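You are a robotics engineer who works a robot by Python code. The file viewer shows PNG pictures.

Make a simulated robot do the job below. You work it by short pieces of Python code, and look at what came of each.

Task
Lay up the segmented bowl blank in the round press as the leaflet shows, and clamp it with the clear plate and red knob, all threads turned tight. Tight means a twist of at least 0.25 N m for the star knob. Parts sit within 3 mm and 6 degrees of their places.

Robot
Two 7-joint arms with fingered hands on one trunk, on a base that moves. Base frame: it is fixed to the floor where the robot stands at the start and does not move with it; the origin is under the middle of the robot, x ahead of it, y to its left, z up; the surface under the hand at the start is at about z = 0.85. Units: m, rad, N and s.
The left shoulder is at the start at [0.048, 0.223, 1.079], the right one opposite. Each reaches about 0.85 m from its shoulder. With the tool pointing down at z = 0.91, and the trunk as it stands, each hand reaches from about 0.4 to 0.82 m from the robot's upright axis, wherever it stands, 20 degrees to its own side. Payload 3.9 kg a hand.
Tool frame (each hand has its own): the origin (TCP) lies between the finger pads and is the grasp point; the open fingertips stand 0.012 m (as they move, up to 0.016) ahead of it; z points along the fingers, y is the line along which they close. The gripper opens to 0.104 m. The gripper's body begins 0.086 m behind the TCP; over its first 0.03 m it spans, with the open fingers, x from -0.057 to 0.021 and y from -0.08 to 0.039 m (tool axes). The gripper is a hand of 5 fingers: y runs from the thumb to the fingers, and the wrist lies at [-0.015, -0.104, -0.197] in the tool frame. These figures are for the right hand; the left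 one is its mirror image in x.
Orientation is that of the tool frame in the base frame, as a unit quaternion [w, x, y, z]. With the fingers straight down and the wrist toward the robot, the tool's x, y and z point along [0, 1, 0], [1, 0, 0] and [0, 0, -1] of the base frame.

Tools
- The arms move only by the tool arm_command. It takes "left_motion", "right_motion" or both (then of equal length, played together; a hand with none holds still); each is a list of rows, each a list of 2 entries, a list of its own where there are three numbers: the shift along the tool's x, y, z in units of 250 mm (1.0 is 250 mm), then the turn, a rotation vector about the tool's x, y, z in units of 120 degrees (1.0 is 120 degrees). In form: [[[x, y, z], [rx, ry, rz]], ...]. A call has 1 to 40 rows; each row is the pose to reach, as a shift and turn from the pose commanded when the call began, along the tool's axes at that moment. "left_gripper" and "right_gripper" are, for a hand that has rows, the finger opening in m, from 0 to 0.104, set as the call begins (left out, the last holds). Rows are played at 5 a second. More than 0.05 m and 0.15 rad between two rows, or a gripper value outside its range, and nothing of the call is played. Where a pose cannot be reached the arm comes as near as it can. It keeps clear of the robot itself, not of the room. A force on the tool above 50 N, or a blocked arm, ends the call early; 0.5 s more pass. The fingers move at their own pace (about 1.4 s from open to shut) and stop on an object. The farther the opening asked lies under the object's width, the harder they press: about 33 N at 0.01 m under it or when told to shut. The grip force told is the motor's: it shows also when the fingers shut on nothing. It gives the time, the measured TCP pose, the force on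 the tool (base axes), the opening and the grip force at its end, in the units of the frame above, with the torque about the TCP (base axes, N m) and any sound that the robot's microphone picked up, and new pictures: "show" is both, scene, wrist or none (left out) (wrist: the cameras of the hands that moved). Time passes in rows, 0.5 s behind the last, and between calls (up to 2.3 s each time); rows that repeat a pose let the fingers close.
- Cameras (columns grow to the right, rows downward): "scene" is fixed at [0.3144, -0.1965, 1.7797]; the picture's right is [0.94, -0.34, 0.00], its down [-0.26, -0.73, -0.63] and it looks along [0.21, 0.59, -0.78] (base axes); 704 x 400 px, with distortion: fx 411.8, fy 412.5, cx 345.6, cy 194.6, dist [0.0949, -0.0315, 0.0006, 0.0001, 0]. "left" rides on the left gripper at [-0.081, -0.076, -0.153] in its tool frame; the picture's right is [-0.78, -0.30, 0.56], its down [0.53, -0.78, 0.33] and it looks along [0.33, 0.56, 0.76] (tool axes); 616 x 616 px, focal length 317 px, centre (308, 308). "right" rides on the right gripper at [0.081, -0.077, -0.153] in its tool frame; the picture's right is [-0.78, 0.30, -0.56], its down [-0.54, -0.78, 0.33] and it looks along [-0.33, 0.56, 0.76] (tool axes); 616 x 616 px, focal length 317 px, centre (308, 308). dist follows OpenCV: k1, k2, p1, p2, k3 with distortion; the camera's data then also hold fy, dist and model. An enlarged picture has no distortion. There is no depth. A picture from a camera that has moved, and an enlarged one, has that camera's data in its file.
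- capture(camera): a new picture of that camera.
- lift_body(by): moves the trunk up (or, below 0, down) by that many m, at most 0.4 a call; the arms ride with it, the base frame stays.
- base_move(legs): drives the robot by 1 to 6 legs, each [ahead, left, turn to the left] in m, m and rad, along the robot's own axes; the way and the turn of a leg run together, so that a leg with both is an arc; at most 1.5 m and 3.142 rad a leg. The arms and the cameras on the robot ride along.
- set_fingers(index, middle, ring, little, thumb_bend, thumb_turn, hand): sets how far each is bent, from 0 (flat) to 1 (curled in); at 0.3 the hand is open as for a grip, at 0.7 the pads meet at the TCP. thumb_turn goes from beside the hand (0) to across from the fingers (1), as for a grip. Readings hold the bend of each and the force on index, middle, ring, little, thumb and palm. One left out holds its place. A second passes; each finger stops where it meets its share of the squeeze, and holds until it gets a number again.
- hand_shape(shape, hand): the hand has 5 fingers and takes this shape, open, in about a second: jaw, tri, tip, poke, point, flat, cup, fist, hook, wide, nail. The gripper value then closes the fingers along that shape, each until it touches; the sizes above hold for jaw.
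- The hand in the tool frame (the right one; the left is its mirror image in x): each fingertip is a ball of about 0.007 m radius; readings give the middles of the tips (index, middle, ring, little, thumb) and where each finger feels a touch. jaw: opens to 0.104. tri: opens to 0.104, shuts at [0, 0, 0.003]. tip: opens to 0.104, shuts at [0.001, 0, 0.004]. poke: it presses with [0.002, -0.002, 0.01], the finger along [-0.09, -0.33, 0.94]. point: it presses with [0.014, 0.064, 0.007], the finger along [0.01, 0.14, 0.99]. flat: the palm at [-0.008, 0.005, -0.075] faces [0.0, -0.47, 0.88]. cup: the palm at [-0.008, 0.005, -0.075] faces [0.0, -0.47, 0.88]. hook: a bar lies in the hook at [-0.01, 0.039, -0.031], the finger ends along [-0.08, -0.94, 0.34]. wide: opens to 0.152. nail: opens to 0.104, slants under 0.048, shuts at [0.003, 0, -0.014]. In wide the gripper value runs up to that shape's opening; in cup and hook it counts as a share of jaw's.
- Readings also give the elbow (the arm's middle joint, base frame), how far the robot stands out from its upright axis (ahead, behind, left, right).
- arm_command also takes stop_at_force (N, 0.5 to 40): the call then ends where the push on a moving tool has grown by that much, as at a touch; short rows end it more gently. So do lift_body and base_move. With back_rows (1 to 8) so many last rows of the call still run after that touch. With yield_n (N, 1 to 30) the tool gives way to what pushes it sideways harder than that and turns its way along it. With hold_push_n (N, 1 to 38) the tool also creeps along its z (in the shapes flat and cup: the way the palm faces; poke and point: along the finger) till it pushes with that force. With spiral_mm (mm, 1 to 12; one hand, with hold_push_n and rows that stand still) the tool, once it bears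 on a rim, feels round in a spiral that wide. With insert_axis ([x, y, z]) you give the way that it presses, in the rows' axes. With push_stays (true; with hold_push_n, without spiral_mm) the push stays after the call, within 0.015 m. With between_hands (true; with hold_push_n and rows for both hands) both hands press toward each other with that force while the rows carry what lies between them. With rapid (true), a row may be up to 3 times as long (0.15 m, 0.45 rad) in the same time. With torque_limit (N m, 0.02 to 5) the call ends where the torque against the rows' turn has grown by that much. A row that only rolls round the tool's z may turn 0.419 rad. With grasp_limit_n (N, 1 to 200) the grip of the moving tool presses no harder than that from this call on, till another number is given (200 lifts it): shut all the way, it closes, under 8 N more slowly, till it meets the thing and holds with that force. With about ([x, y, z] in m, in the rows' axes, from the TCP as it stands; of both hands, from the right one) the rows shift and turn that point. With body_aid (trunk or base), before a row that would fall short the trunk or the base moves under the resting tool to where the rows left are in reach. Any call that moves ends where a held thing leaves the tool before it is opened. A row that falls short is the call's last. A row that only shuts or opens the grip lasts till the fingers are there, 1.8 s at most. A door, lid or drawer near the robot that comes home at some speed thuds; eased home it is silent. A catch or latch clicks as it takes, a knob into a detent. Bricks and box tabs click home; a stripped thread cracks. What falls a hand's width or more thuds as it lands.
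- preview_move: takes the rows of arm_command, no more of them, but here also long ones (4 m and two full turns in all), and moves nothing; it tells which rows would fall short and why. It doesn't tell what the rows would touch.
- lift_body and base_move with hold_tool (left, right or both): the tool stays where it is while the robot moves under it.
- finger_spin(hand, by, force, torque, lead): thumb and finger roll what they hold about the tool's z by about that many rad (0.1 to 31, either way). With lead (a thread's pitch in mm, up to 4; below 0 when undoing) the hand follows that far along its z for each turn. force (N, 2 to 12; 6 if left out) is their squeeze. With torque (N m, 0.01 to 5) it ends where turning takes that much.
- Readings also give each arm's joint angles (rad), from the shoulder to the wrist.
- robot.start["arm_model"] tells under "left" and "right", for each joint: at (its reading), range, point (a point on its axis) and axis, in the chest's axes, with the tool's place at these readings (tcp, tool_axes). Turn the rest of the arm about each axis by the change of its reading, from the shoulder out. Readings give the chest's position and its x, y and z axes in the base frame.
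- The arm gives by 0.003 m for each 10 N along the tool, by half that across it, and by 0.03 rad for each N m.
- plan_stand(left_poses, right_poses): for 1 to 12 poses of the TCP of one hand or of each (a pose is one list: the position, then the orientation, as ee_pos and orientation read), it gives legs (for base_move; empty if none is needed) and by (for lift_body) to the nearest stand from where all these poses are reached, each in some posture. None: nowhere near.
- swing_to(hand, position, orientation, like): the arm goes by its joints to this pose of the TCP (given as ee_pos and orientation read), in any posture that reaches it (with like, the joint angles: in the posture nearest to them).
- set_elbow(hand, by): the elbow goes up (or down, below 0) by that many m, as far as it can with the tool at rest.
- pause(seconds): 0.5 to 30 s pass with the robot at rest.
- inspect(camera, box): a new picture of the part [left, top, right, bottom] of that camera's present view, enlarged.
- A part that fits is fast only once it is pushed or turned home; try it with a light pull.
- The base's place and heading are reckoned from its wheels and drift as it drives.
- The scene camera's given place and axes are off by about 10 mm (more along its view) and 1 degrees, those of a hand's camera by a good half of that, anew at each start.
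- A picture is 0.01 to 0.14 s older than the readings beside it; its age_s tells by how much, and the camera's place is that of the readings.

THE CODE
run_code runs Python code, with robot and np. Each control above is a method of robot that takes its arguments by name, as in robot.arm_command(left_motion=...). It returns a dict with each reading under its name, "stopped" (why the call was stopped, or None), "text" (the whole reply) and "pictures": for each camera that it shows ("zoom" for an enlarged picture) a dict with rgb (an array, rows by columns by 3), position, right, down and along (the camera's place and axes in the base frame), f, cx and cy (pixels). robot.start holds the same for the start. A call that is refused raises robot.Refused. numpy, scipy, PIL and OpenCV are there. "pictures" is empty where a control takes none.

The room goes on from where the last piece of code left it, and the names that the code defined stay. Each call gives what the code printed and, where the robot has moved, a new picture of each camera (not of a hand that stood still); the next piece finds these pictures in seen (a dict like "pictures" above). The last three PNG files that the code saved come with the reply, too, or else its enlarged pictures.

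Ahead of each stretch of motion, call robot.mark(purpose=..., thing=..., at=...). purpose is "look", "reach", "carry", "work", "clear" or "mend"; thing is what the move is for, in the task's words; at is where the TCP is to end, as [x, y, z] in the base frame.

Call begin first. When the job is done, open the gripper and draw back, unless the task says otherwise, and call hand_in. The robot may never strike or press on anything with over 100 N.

Request:
begin()

```text
The code runs in /workdir/runs/start0.
time_s: 0.0
left_ee_pos: [0.3955, 0.4326, 1.1496]
left_orientation: [0.0, 0.708, 0.707, -0.001]
left_ft_force: [0.9, 0.9, 0.1]
left_moment: [-0.01, 0.04, -0.02]
left_grip_width: 0.1035
left_gripper_force: 0.0
left_shape: jaw
left_bend: [0.3, 0.3, 0.3, 0.3, 0.3, 0.97]
left_finger forces: [0.0, 0.0, 0.0, 0.1, 0.0, 0.0]
left_fingertips: [[-0.0056, 0.0579, 0.0024], [0.0108, 0.0593, 0.0043], [0.0284, 0.0604, 0.0004], [0.0428, 0.0566, -0.0189], [-0.0004, -0.0583, 0.0025]]
left_joint angles: [0.284, 1.873, 0.501, 1.794, 1.827, -1.501, 0.36]
left_elbow: [0.0502, 0.5343, 1.186]
right_ee_pos: [0.437, 0.0103, 1.1478]
right_orientation: [-0.001, 0.708, 0.707, 0.0]
right_ft_force: [-0.1, 0.4, -0.7]
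right_moment: [0.02, 0.02, 0.01]
right_grip_width: 0.1037
right_gripper_force: 0.0
right_shape: jaw
right_bend: [0.3, 0.3, 0.3, 0.3, 0.3, 0.97]
right_finger forces: [0.1, 0.0, 0.0, 0.0, 0.0, 0.1]
right_fingertips: [[0.0062, 0.0572, 0.0034], [-0.0117, 0.0592, 0.0038], [-0.0284, 0.0594, -0.0002], [-0.0436, 0.0573, -0.0183], [-0.0003, -0.0583, 0.0019]]
right_joint angles: [2.288, 0.286, -1.365, 1.703, -1.604, 1.765, -1.733]
right_elbow: [0.3125, -0.2968, 1.2582]
trunk travel left (down, up): [-0.2, 0.191]
robot x, y, heading: [-0.0008, -0.0001, 0.001]
stands out: [0.512, 0.415, 0.606, 0.356]
chest position: [0.0087, 0.0006, 1.0842]
chest axes: [[0.9912, -0.0003, -0.132], [0.0, 1.0, -0.0019], [0.132, 0.0019, 0.9912]]
at 0 s; pictures: scene, right, left
```

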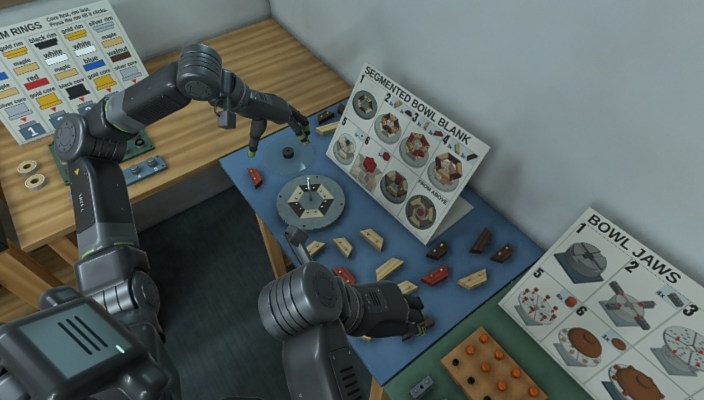

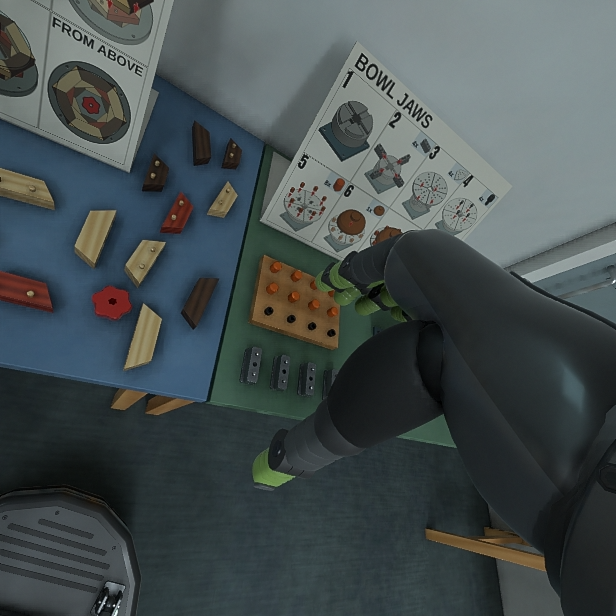

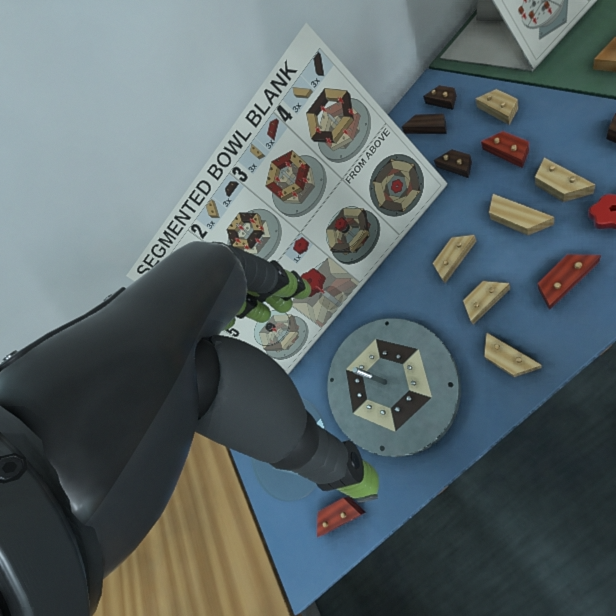

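```python
print(robot.start.keys())
print(robot.start['arm_model'])
for k,v in robot.start['pictures'].items():
    print(k, {a:b for a,b in v.items() if a!='rgb'})
r=robot.inspect(camera='scene', box=[320,55,500,250])
print(r['text'])
```

```text
dict_keys(['stopped', 'text', 'time_s', 'left_ee_pos', 'left_orientation', 'left_ft_force', 'left_moment', 'left_grip_width', 'left_gripper_force', 'left_shape', 'left_bend', 'left_finger forces', 'left_fingertips', 'left_joint angles', 'left_elbow', 'right_ee_pos', 'right_orientation', 'right_ft_force', 'right_moment', 'right_grip_width', 'right_gripper_force', 'right_shape', 'right_bend', 'right_finger forces', 'right_fingertips', 'right_joint angles', 'right_elbow', 'trunk travel left (down, up)', 'robot x, y, heading', 'stands out', 'chest position', 'chest axes', 'pictures', 'arm_model'])
{'left': {'at': [0.28379, 1.87344, 0.50039, 1.79333, 1.82666, -1.50081, 0.35884], 'range': [[-1.15192, 2.96706], [-0.40143, 2.56563], [-2.56563, 2.56563], [0.03491, 2.51327], [-2.86234, 2.86234], [-2.00713, 2.00713], [-3.00197, 3.00197]], 'point': [[0.0391, 0.1515, 0.0008], [0.0391, 0.221, 0.001], [0.0308, 0.3147, 0.0293], [0.0259, 0.5306, 0.109], [0.0965, 0.5146, 0.1762], [0.2434, 0.4424, 0.3006], [0.2821, 0.4425, 0.2615]], 'axis': [[0.0003, -1.0, -0.0019], [0.9598, -0.0003, 0.2807], [0.0839, -0.954, -0.288], [0.6955, 0.263, -0.6686], [-0.7145, 0.3512, -0.6051], [-0.2492, -0.9359, -0.2489], [-0.7021, -0.0024, 0.712]], 'slides': [False, False, False, False, False, False, False], 'tcp': [0.3731, 0.428, 0.1189], 'tool_axes': [[-0.001, 1.0, 0.0025], [0.9912, 0.0007, 0.1322], [0.1322, 0.0026, -0.9912]]}, 'right': {'at': [2.2876, 0.28588, -1.3652, 1.70414, -1.60308, 1.76418, -1.73224], 'range': [[-1.15192, 2.96706], [-0.40143, 2.56563], [-2.56563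, 2.56563], [0.03491, 2.51327], [-2.86234, 2.86234], [-2.00713, 2.00713], [-3.00197, 3.00197]], 'point': [[0.0392, -0.1556, 0.0002], [0.0392, -0.2251, 0.0001], [0.1102, -0.2529, 0.0621], [0.2775, -0.2991, 0.2134], [0.2897, -0.2085, 0.251], [0.285, -0.0095, 0.3025], [0.3235, -0.0094, 0.2633]], 'axis': [[0.0003, -1.0, -0.0019], [0.6576, 0.0016, -0.7534], [0.7229, -0.283, 0.6304], [-0.6871, -0.1974, 0.6992], [-0.0233, 0.9679, 0.2504], [-0.7036, 0.1621, -0.6918], [0.7014, 0.0027, -0.7127]], 'slides': [False, False, False, False, False, False, False], 'tcp': [0.4144, 0.0061, 0.1207], 'tool_axes': [[-0.0009, 1.0, 0.0029], [0.9913, 0.0005, 0.1313], [0.1313, 0.003, -0.9913]]}}
scene {'position': array([ 0.3144, -0.1965,  1.7797]), 'right': array([ 0.9419, -0.336 ,  0.    ]), 'down': array([-0.2622, -0.735 , -0.6253]), 'along': array([ 0.2101,  0.5889, -0.7804]), 'f': 411.8, 'cx': 345.6, 'cy': 194.6, 'fy': 412.5, 'dist': array([ 0.0949, -0.0315,  0.0006,  0.0001,  0.    ]), 'model': 'radial', 'age_s': 0.025}
right {'position': array([0.3609, 0.0916, 1.3009]), 'right': array([ 0.298 , -0.7749,  0.5575]), 'down': array([-0.7764, -0.5365, -0.3306]), 'along': array([ 0.5552, -0.3344, -0.7615]), 'f': 316.6, 'cx': 308.0, 'cy': 308.0, 'age_s': 0.043}
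left {'position': array([0.3191, 0.3524, 1.3018]), 'right': array([-0.2957, -0.7772, -0.5554]), 'down': array([-0.7772,  0.5338, -0.3331]), 'along': array([ 0.5554,  0.3333, -0.7619]), 'f': 316.6, 'cx': 308.0, 'cy': 308.0, 'age_s': 0.037}
2.05 times; it has an f, cx and cy of its own
at 0 s; pictures: 002_zoom.png
```

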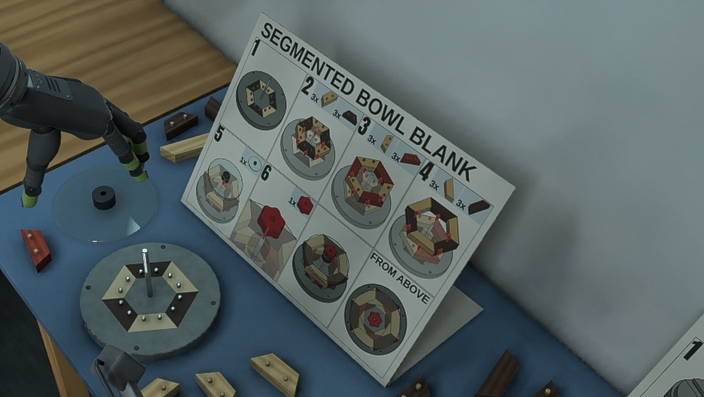

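```python
from PIL import Image
import cv2
def zoom(cam, box, name=None):
    r=robot.inspect(camera=cam, box=box)
    p=r['pictures']['zoom']
    if name: Image.fromarray(p['rgb']).save(name)
    return p
z1=zoom('scene',[345,80,445,137],'a.png')
z2=zoom('scene',[365,110,475,172],'b.png')
z3=zoom('scene',[395,135,485,205],'c.png')
print(z1['rgb'].shape, {a:b for a,b in z1.items() if a!='rgb'})
```

```text
(397, 704, 3) {'position': array([ 0.3144, -0.1965,  1.7797]), 'right': array([ 0.9419, -0.336 ,  0.    ]), 'down': array([-0.2622, -0.735 , -0.6253]), 'along': array([ 0.2101,  0.5889, -0.7804]), 'f': 2889.0, 'cx': 7.6, 'cy': 797.5, 'age_s': 0.025}
at 0 s; pictures: a.png, b.png, c.png
```

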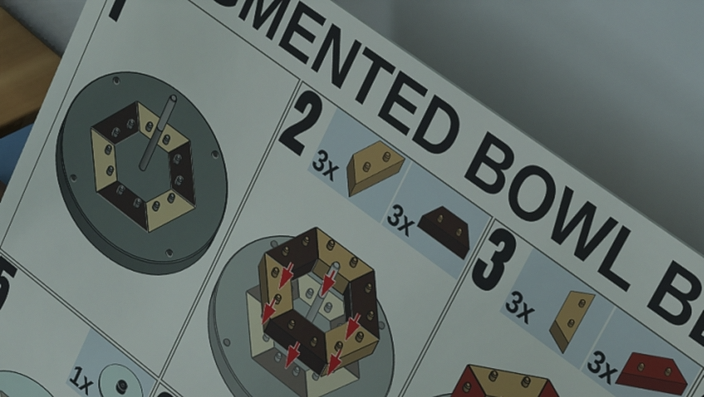

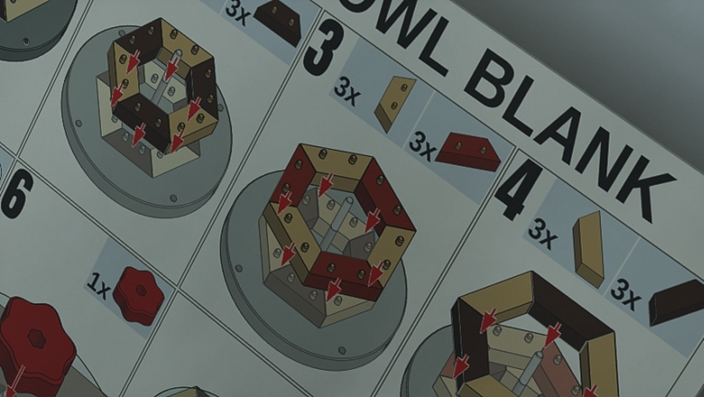

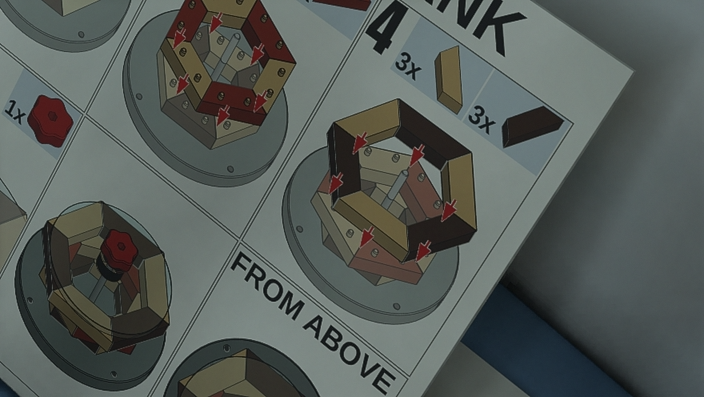

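```python
z1=zoom('scene',[325,115,415,200],'a.png')
z2=zoom('scene',[375,165,455,235],'b.png')
z3=zoom('right',[35,45,145,155],'c.png')
```

```text
at 0 s; pictures: a.png, b.png, c.png
```

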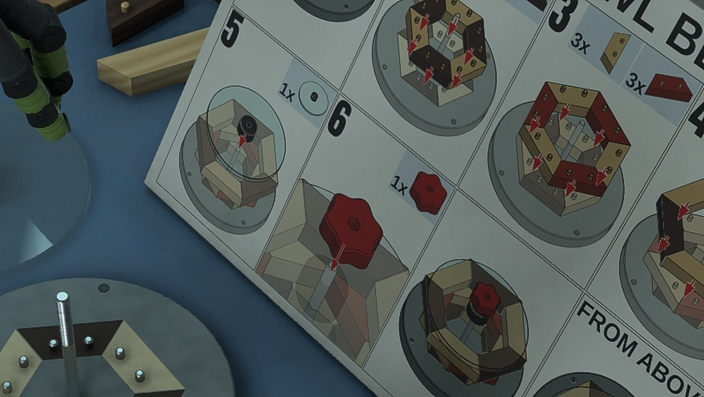

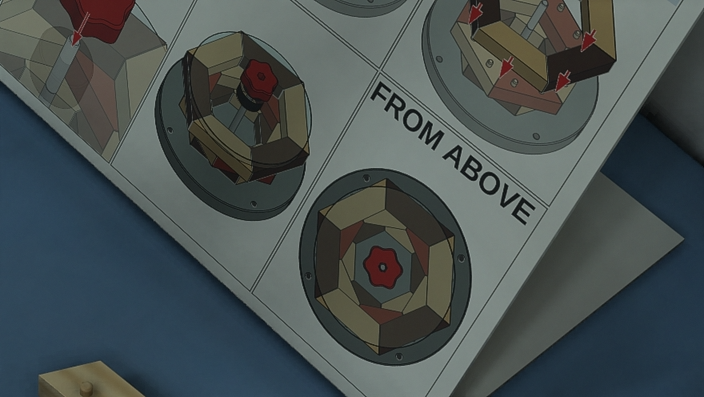

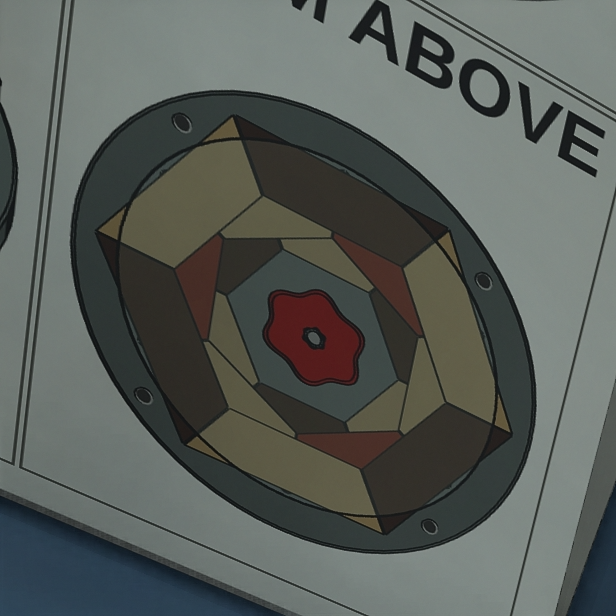

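```python
def ray(p,u,v):
    if 'dist' in p and p.get('dist') is not None:
        K=np.array([[p['f'],0,p['cx']],[0,p.get('fy',p['f']),p['cy']],[0,0,1]])
        xy=cv2.undistortPoints(np.array([[[u,v]]],float),K,np.array(p['dist'],float))[0,0]
        x,y=xy
    else:
        x=(u-p['cx'])/p['f']; y=(v-p['cy'])/p['f']
    d=np.array(p['along'])+x*np.array(p['right'])+y*np.array(p['down'])
    return np.array(p['position'],float), d/np.linalg.norm(d)
def proj(p,P):
    P=np.asarray(P,float)
    d=P-np.array(p['position'])
    x=d@np.array(p['right']); y=d@np.array(p['down']); z=d@np.array(p['along'])
    x=x/z;y=y/z
    if 'dist' in p and p.get('dist') is not None:
        k1,k2,p1,p2,k3=p['dist']; r2=x*x+y*y
        rad=1+k1*r2+k2*r2*r2+k3*r2**3
        x,y=x*rad+2*p1*x*y+p2*(r2+2*x*x), y*rad+p1*(r2+2*y*y)+2*p2*x*y
    return np.stack([p['cx']+p['f']*x, p['cy']+p.get('fy',p['f'])*y],-1)
def onz(p,u,v,z):
    o,d=ray(p,u,v); return o+d*(z-o[2])/d[2]
def tri(*obs):
    A=np.zeros((3,3));b=np.zeros(3);rs=[]
    for p,u,v in obs:
        o,d=ray(p,u,v); M=np.eye(3)-np.outer(d,d);A+=M;b+=M@o;rs.append((o,M))
    P=np.linalg.solve(A,b)
    return P,[round(float(np.linalg.norm(M@(P-o))),4) for o,M in rs]
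S0=robot.start['pictures']['scene'];L0=robot.start['pictures']['left'];R0=robot.start['pictures']['right']
zz=zoom('scene',[320,55,500,250])
corn=[(264,13),(516,187),(387,387),(181,201)]
cs=[np.array([(u-zz['cx'])/zz['f'],(v-zz['cy'])/zz['f']]) for u,v in corn]
W,H=2000,1400
Hm=cv2.getPerspectiveTransform(np.float32([[0,0],[W,0],[W,H],[0,H]]),np.float32(cs))
tiles=[]
for y in range(55,250,45):
    for x in range(320,500,80):
        tiles.append(zoom('scene',[x-5,y-5,x+105,y+57]))
gx,gy=np.meshgrid(np.arange(W),np.arange(H))
pp=np.stack([gx,gy,np.ones_like(gx)],-1)@Hm.T
nx=pp[...,0]/pp[...,2];ny=pp[...,1]/pp[...,2]
out=np.zeros((H,W,3),np.uint8)
for t in tiles:
    mu=(nx*t['f']+t['cx']).astype(np.float32);mv=(ny*t['f']+t['cy']).astype(np.float32)
    h,w=t['rgb'].shape[:2]
    m=(mu>2)&(mu<w-3)&(mv>2)&(mv<h-3)
    im=cv2.remap(t['rgb'],mu,mv,cv2.INTER_CUBIC)
    out[m]=im[m]
out=np.clip(out.astype(float)*1.7,0,255).astype(np.uint8)
leaf=out
Image.fromarray(out[100:800,:1020]).save('a.png')
Image.fromarray(out[100:800,980:]).save('b.png')
Image.fromarray(out[700:,:]).save('c.png')
```

```text
at 0 s; pictures: a.png, b.png, c.png
```

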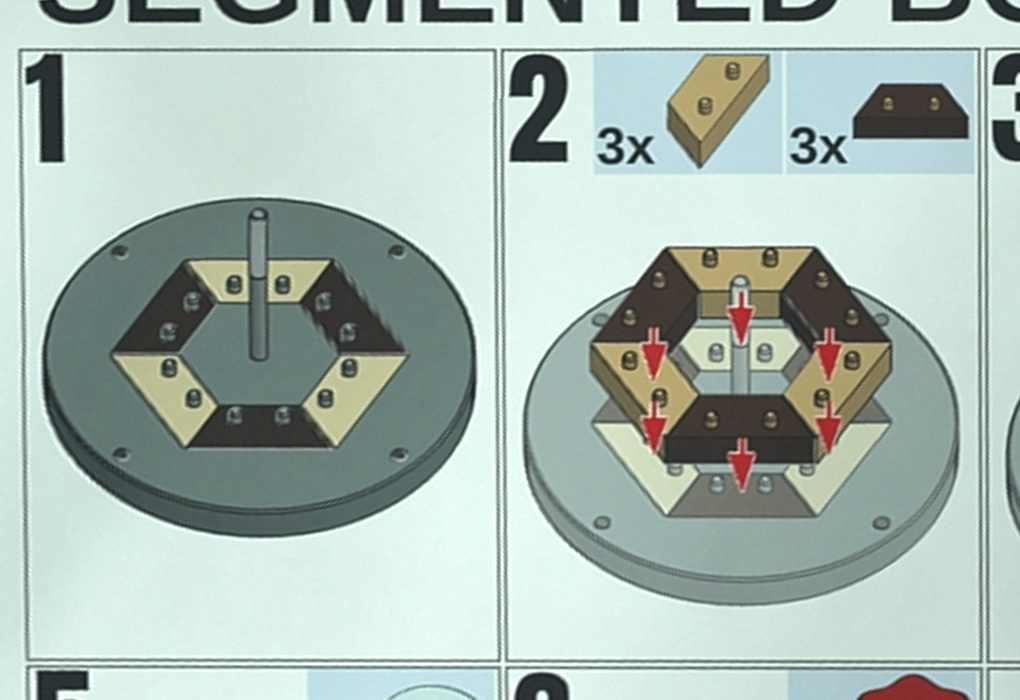

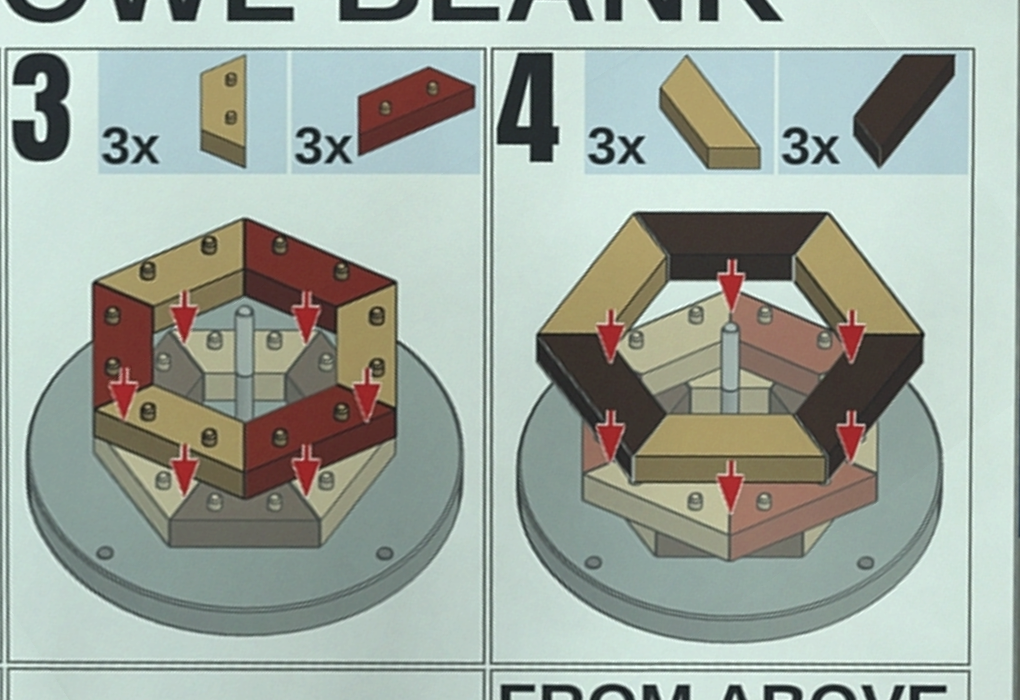

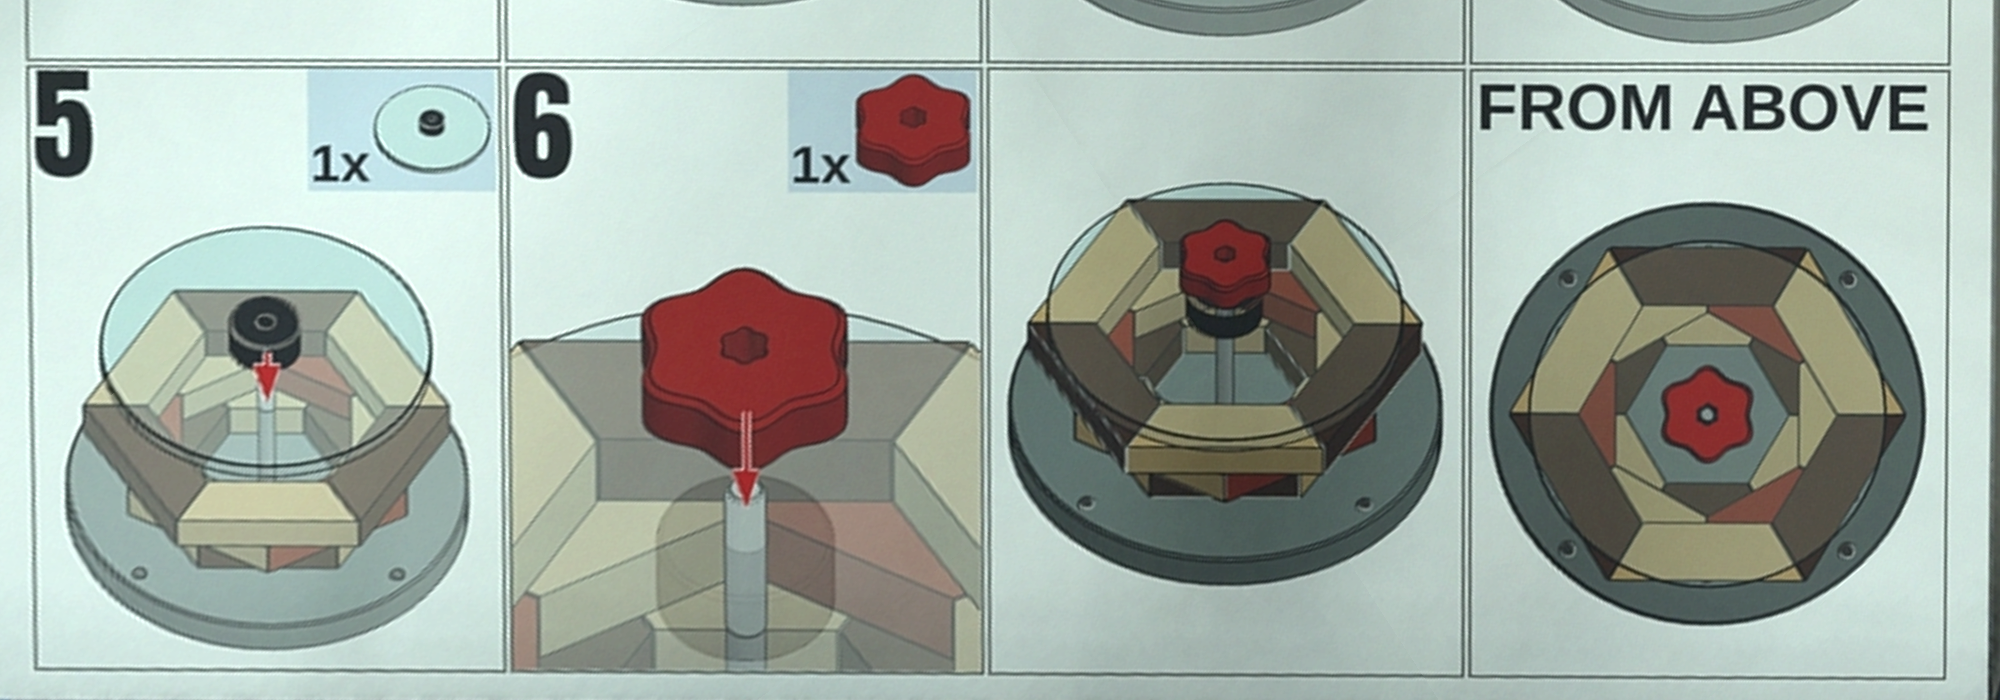

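```python
z1=zoom('scene',[215,90,375,240],'a.png')
z2=zoom('scene',[280,210,530,360],'b.png')
z3=zoom('left',[400,60,616,400],'c.png')
```

```text
at 0 s; pictures: a.png, b.png, c.png
```

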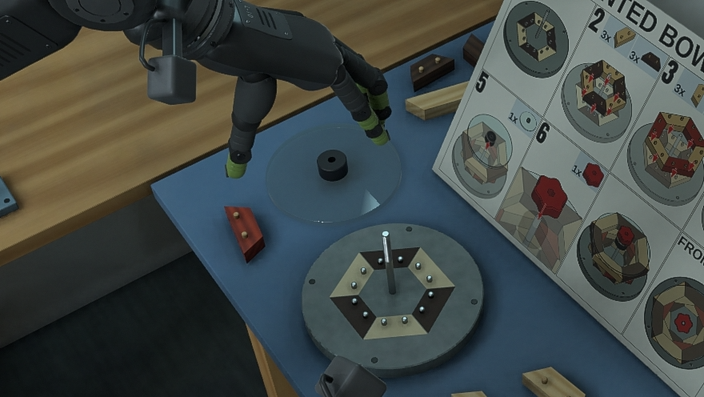

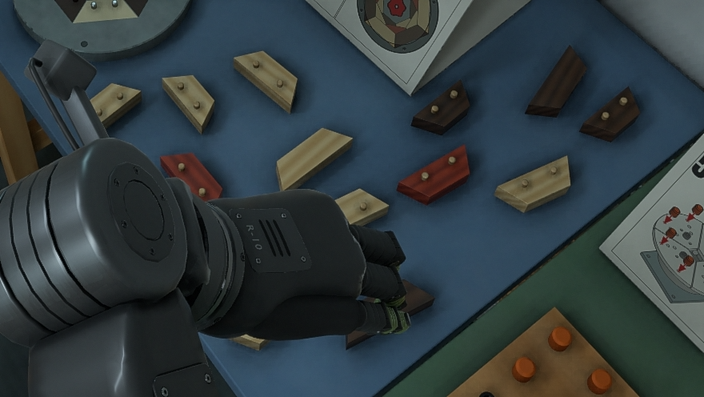

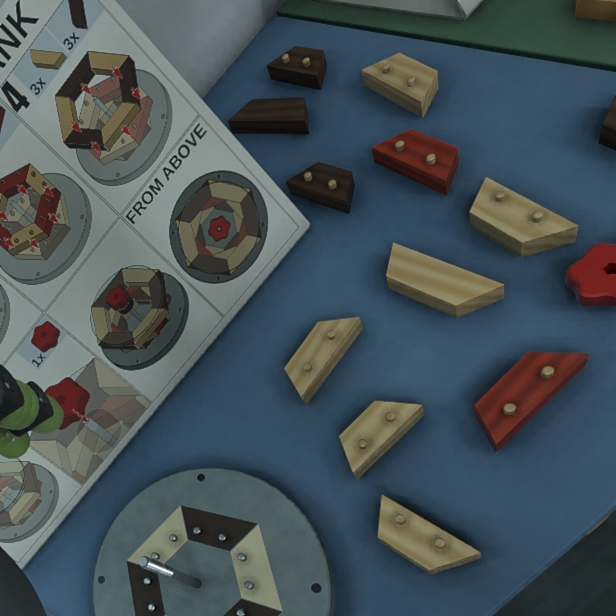

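```python
def ortho(pics,z,xr,yr,res=0.0005):
    # picture: up = +x, left = +y
    xs=np.arange(xr[1],xr[0],-res); ys=np.arange(yr[1],yr[0],-res)
    Y,X=np.meshgrid(ys,xs)
    P=np.stack([X,Y,np.full_like(X,z)],-1)
    out=np.zeros(X.shape+(3,),np.uint8)
    if isinstance(pics,dict): pics=[pics]
    for t in pics:
        uv=proj(t,P).astype(np.float32)
        h,w=t['rgb'].shape[:2]
        front=((P-np.array(t['position']))@np.array(t['along']))>0
        m=(uv[...,0]>1)&(uv[...,0]<w-2)&(uv[...,1]>1)&(uv[...,1]<h-2)&front
        im=cv2.remap(np.ascontiguousarray(t['rgb']),uv[...,0],uv[...,1],cv2.INTER_CUBIC)
        out[m]=im[m]
    return out
def grid(im,xr,yr,res,step=0.05,gain=1.5):
    im=np.clip(im.astype(float)*gain,0,255).astype(np.uint8).copy()
    for x in np.arange(np.ceil(xr[0]/step)*step,xr[1],step):
        r=int(round((xr[1]-x)/res)); cv2.line(im,(0,r),(12,r),(255,255,0),1); cv2.putText(im,'%.2f'%x,(14,r+4),0,0.4,(255,255,0),1)
        for y in np.arange(np.ceil(yr[0]/step)*step,yr[1],step):
            c=int(round((yr[1]-y)/res)); cv2.drawMarker(im,(c,r),(255,255,0),0,5,1)
    for y in np.arange(np.ceil(yr[0]/step)*step,yr[1],step):
        c=int(round((yr[1]-y)/res)); cv2.line(im,(c,0),(c,12),(255,255,0),1); cv2.putText(im,'%.2f'%y,(c-15,24),0,0.4,(255,255,0),1)
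    return im
def tiles_of(cam,box,w,h):
    T=[]
    for y in range(box[1],box[3],h-10):
        for x in range(box[0],box[2],w-10):
            Wd,Hd=(704,400) if cam=='scene' else (616,616)
            x0=min(x,Wd-w);y0=min(y,Hd-h)
            T.append(robot.inspect(camera=cam,box=[x0,y0,x0+w,y0+h])['pictures']['zoom'])
    return T
TS=tiles_of('scene',[210,80,550,390],140,80)
TL=tiles_of('left',[220,60,616,600],150,150)
TR=tiles_of('right',[0,70,280,420],150,150)
print(len(TS),len(TL),len(TR))
xr=(0.25,0.85);yr=(-0.2,0.8)
for n,T in zip('abc',(TS,TL,TR)):
    Image.fromarray(grid(ortho(T,0.865,xr,yr,0.0006),xr,yr,0.0006)).save(n+'.png')
```

```text
15 12 6
at 0 s; pictures: a.png, b.png, c.png
```

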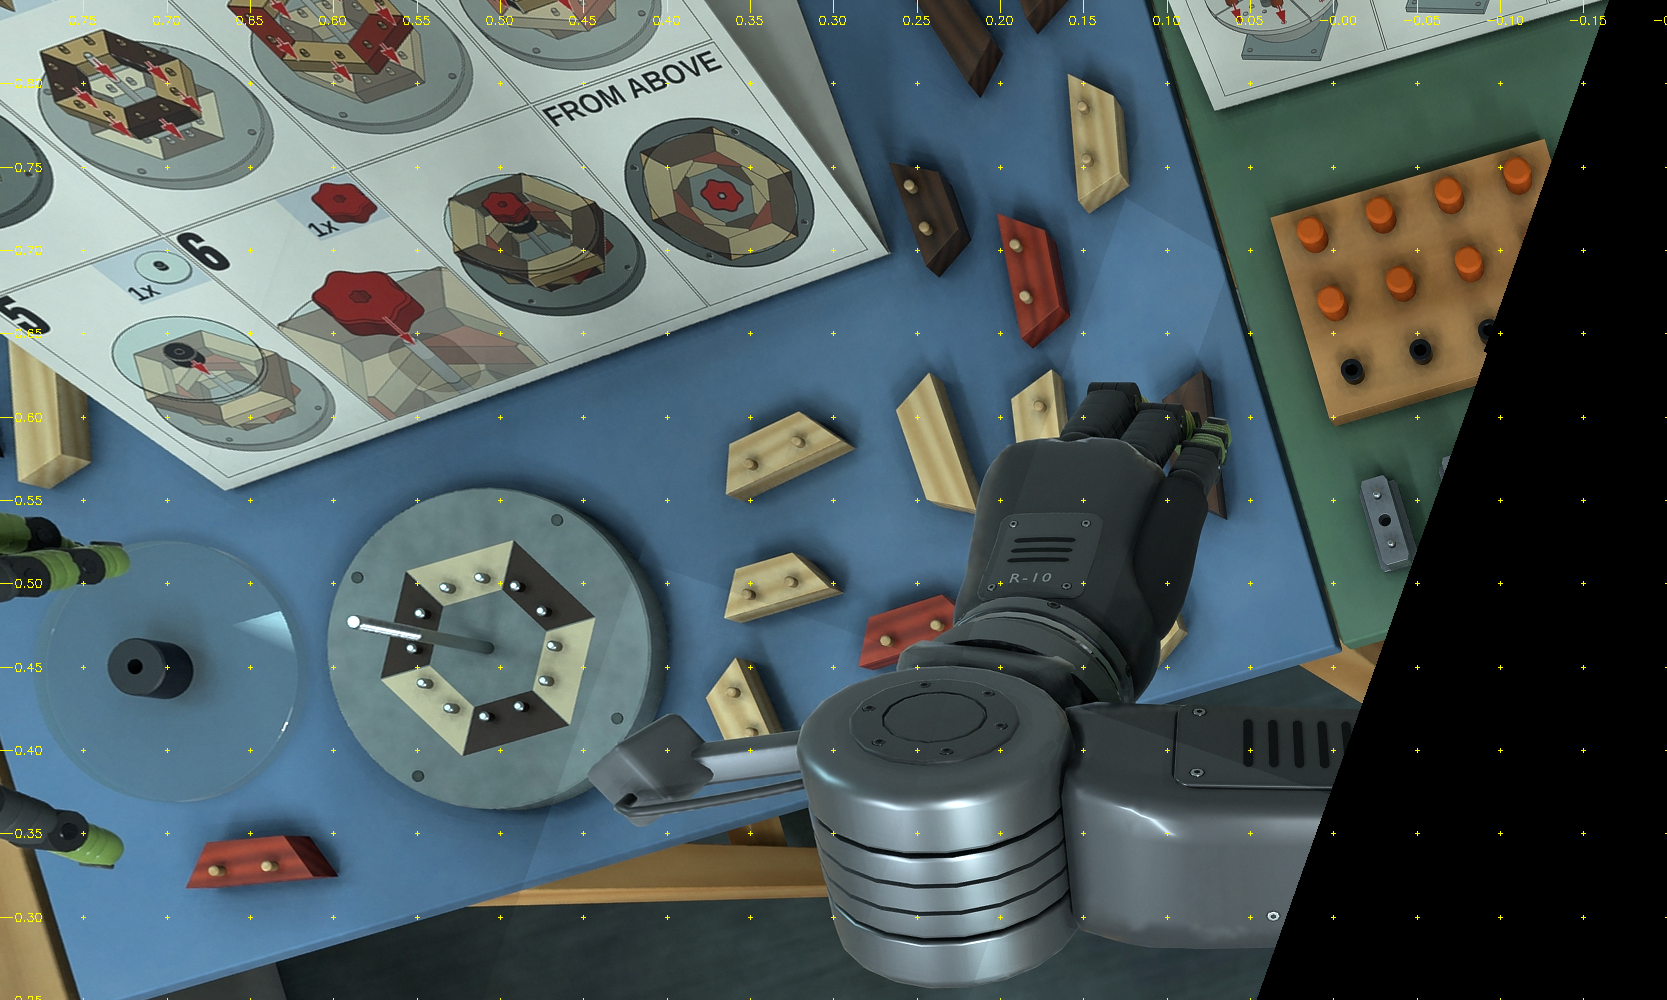

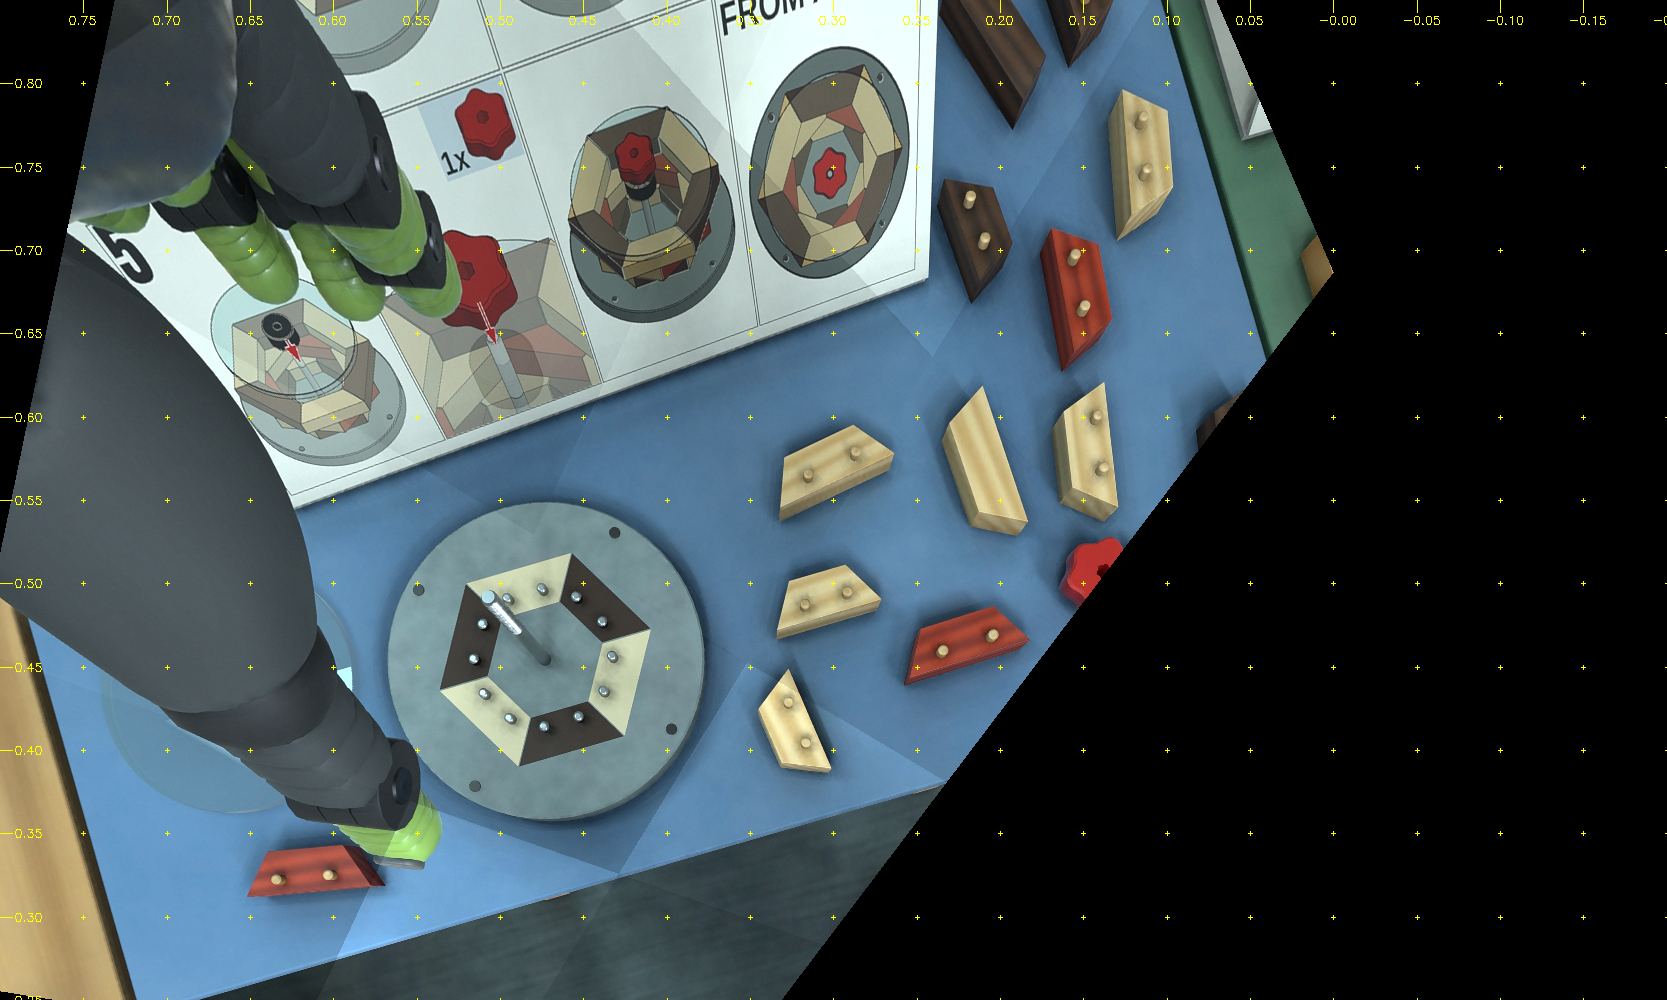

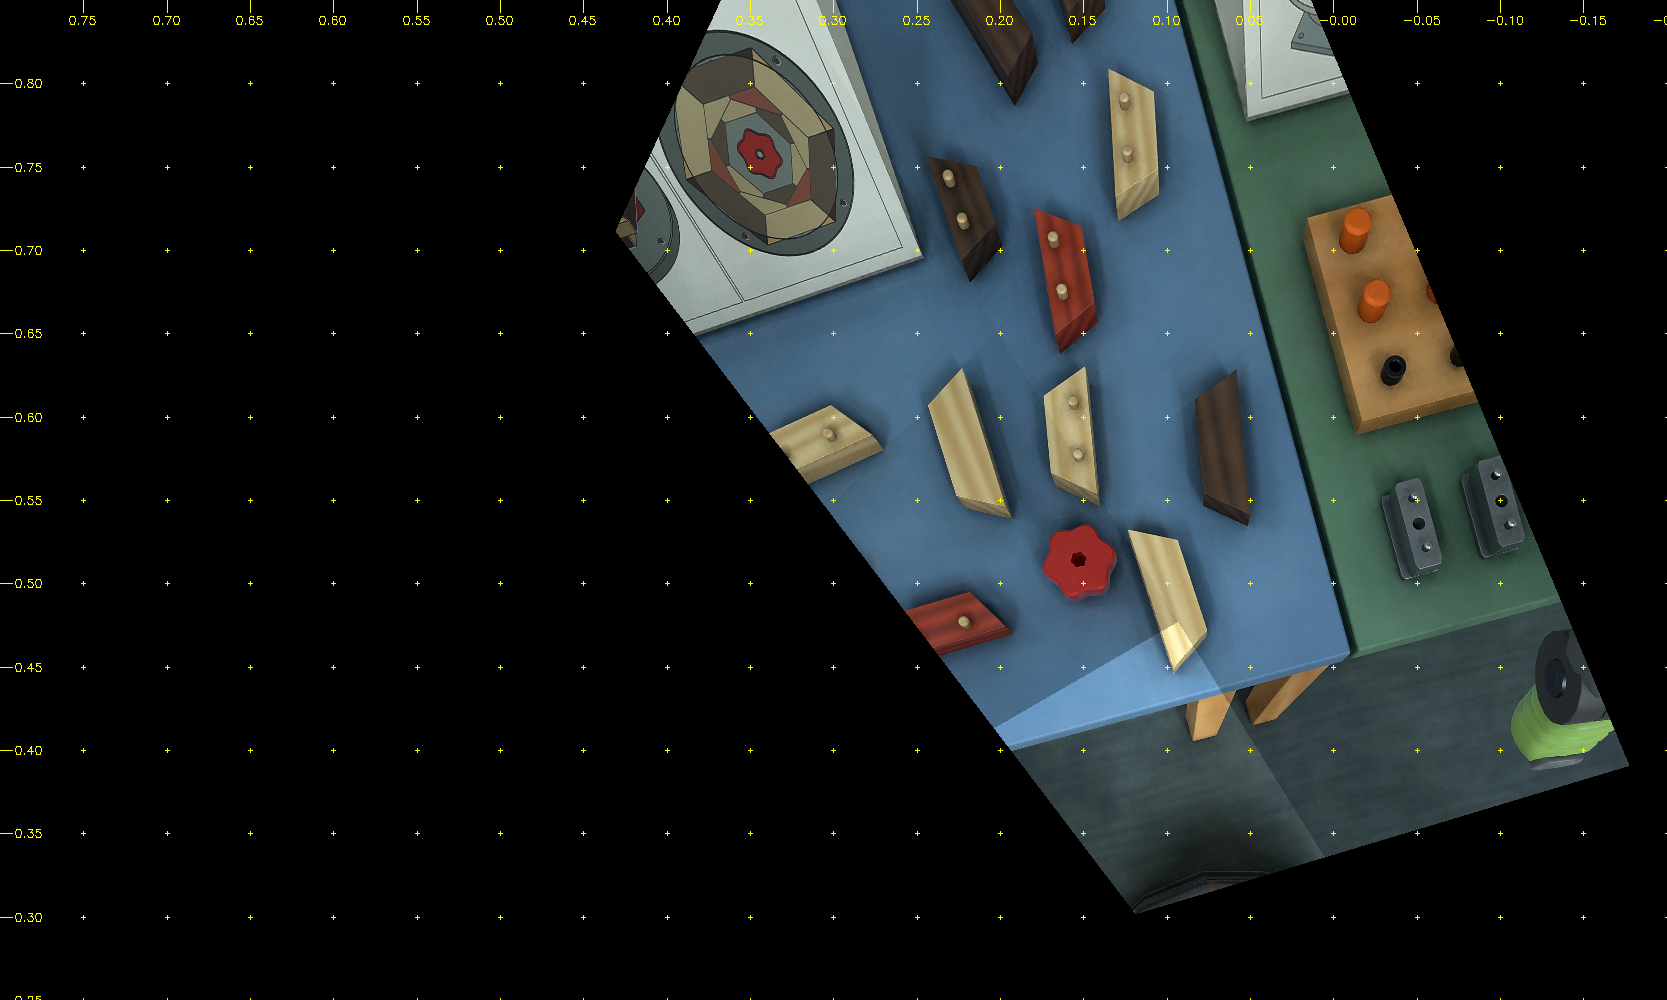

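```python
z1=zoom('scene',[295,85,375,145],'a.png')
xr=(0.2,1.05);yr=(-0.1,1.05)
Image.fromarray(grid(ortho(TS,0.865,xr,yr,0.0008),xr,yr,0.0008)).save('b.png')
xr=(-0.6,1.2);yr=(-0.6,1.6)
Image.fromarray(grid(ortho(S0,0.85,xr,yr,0.002),xr,yr,0.002,step=0.2)).save('c.png')
```

```text
at 0 s; pictures: a.png, b.png, c.png
```

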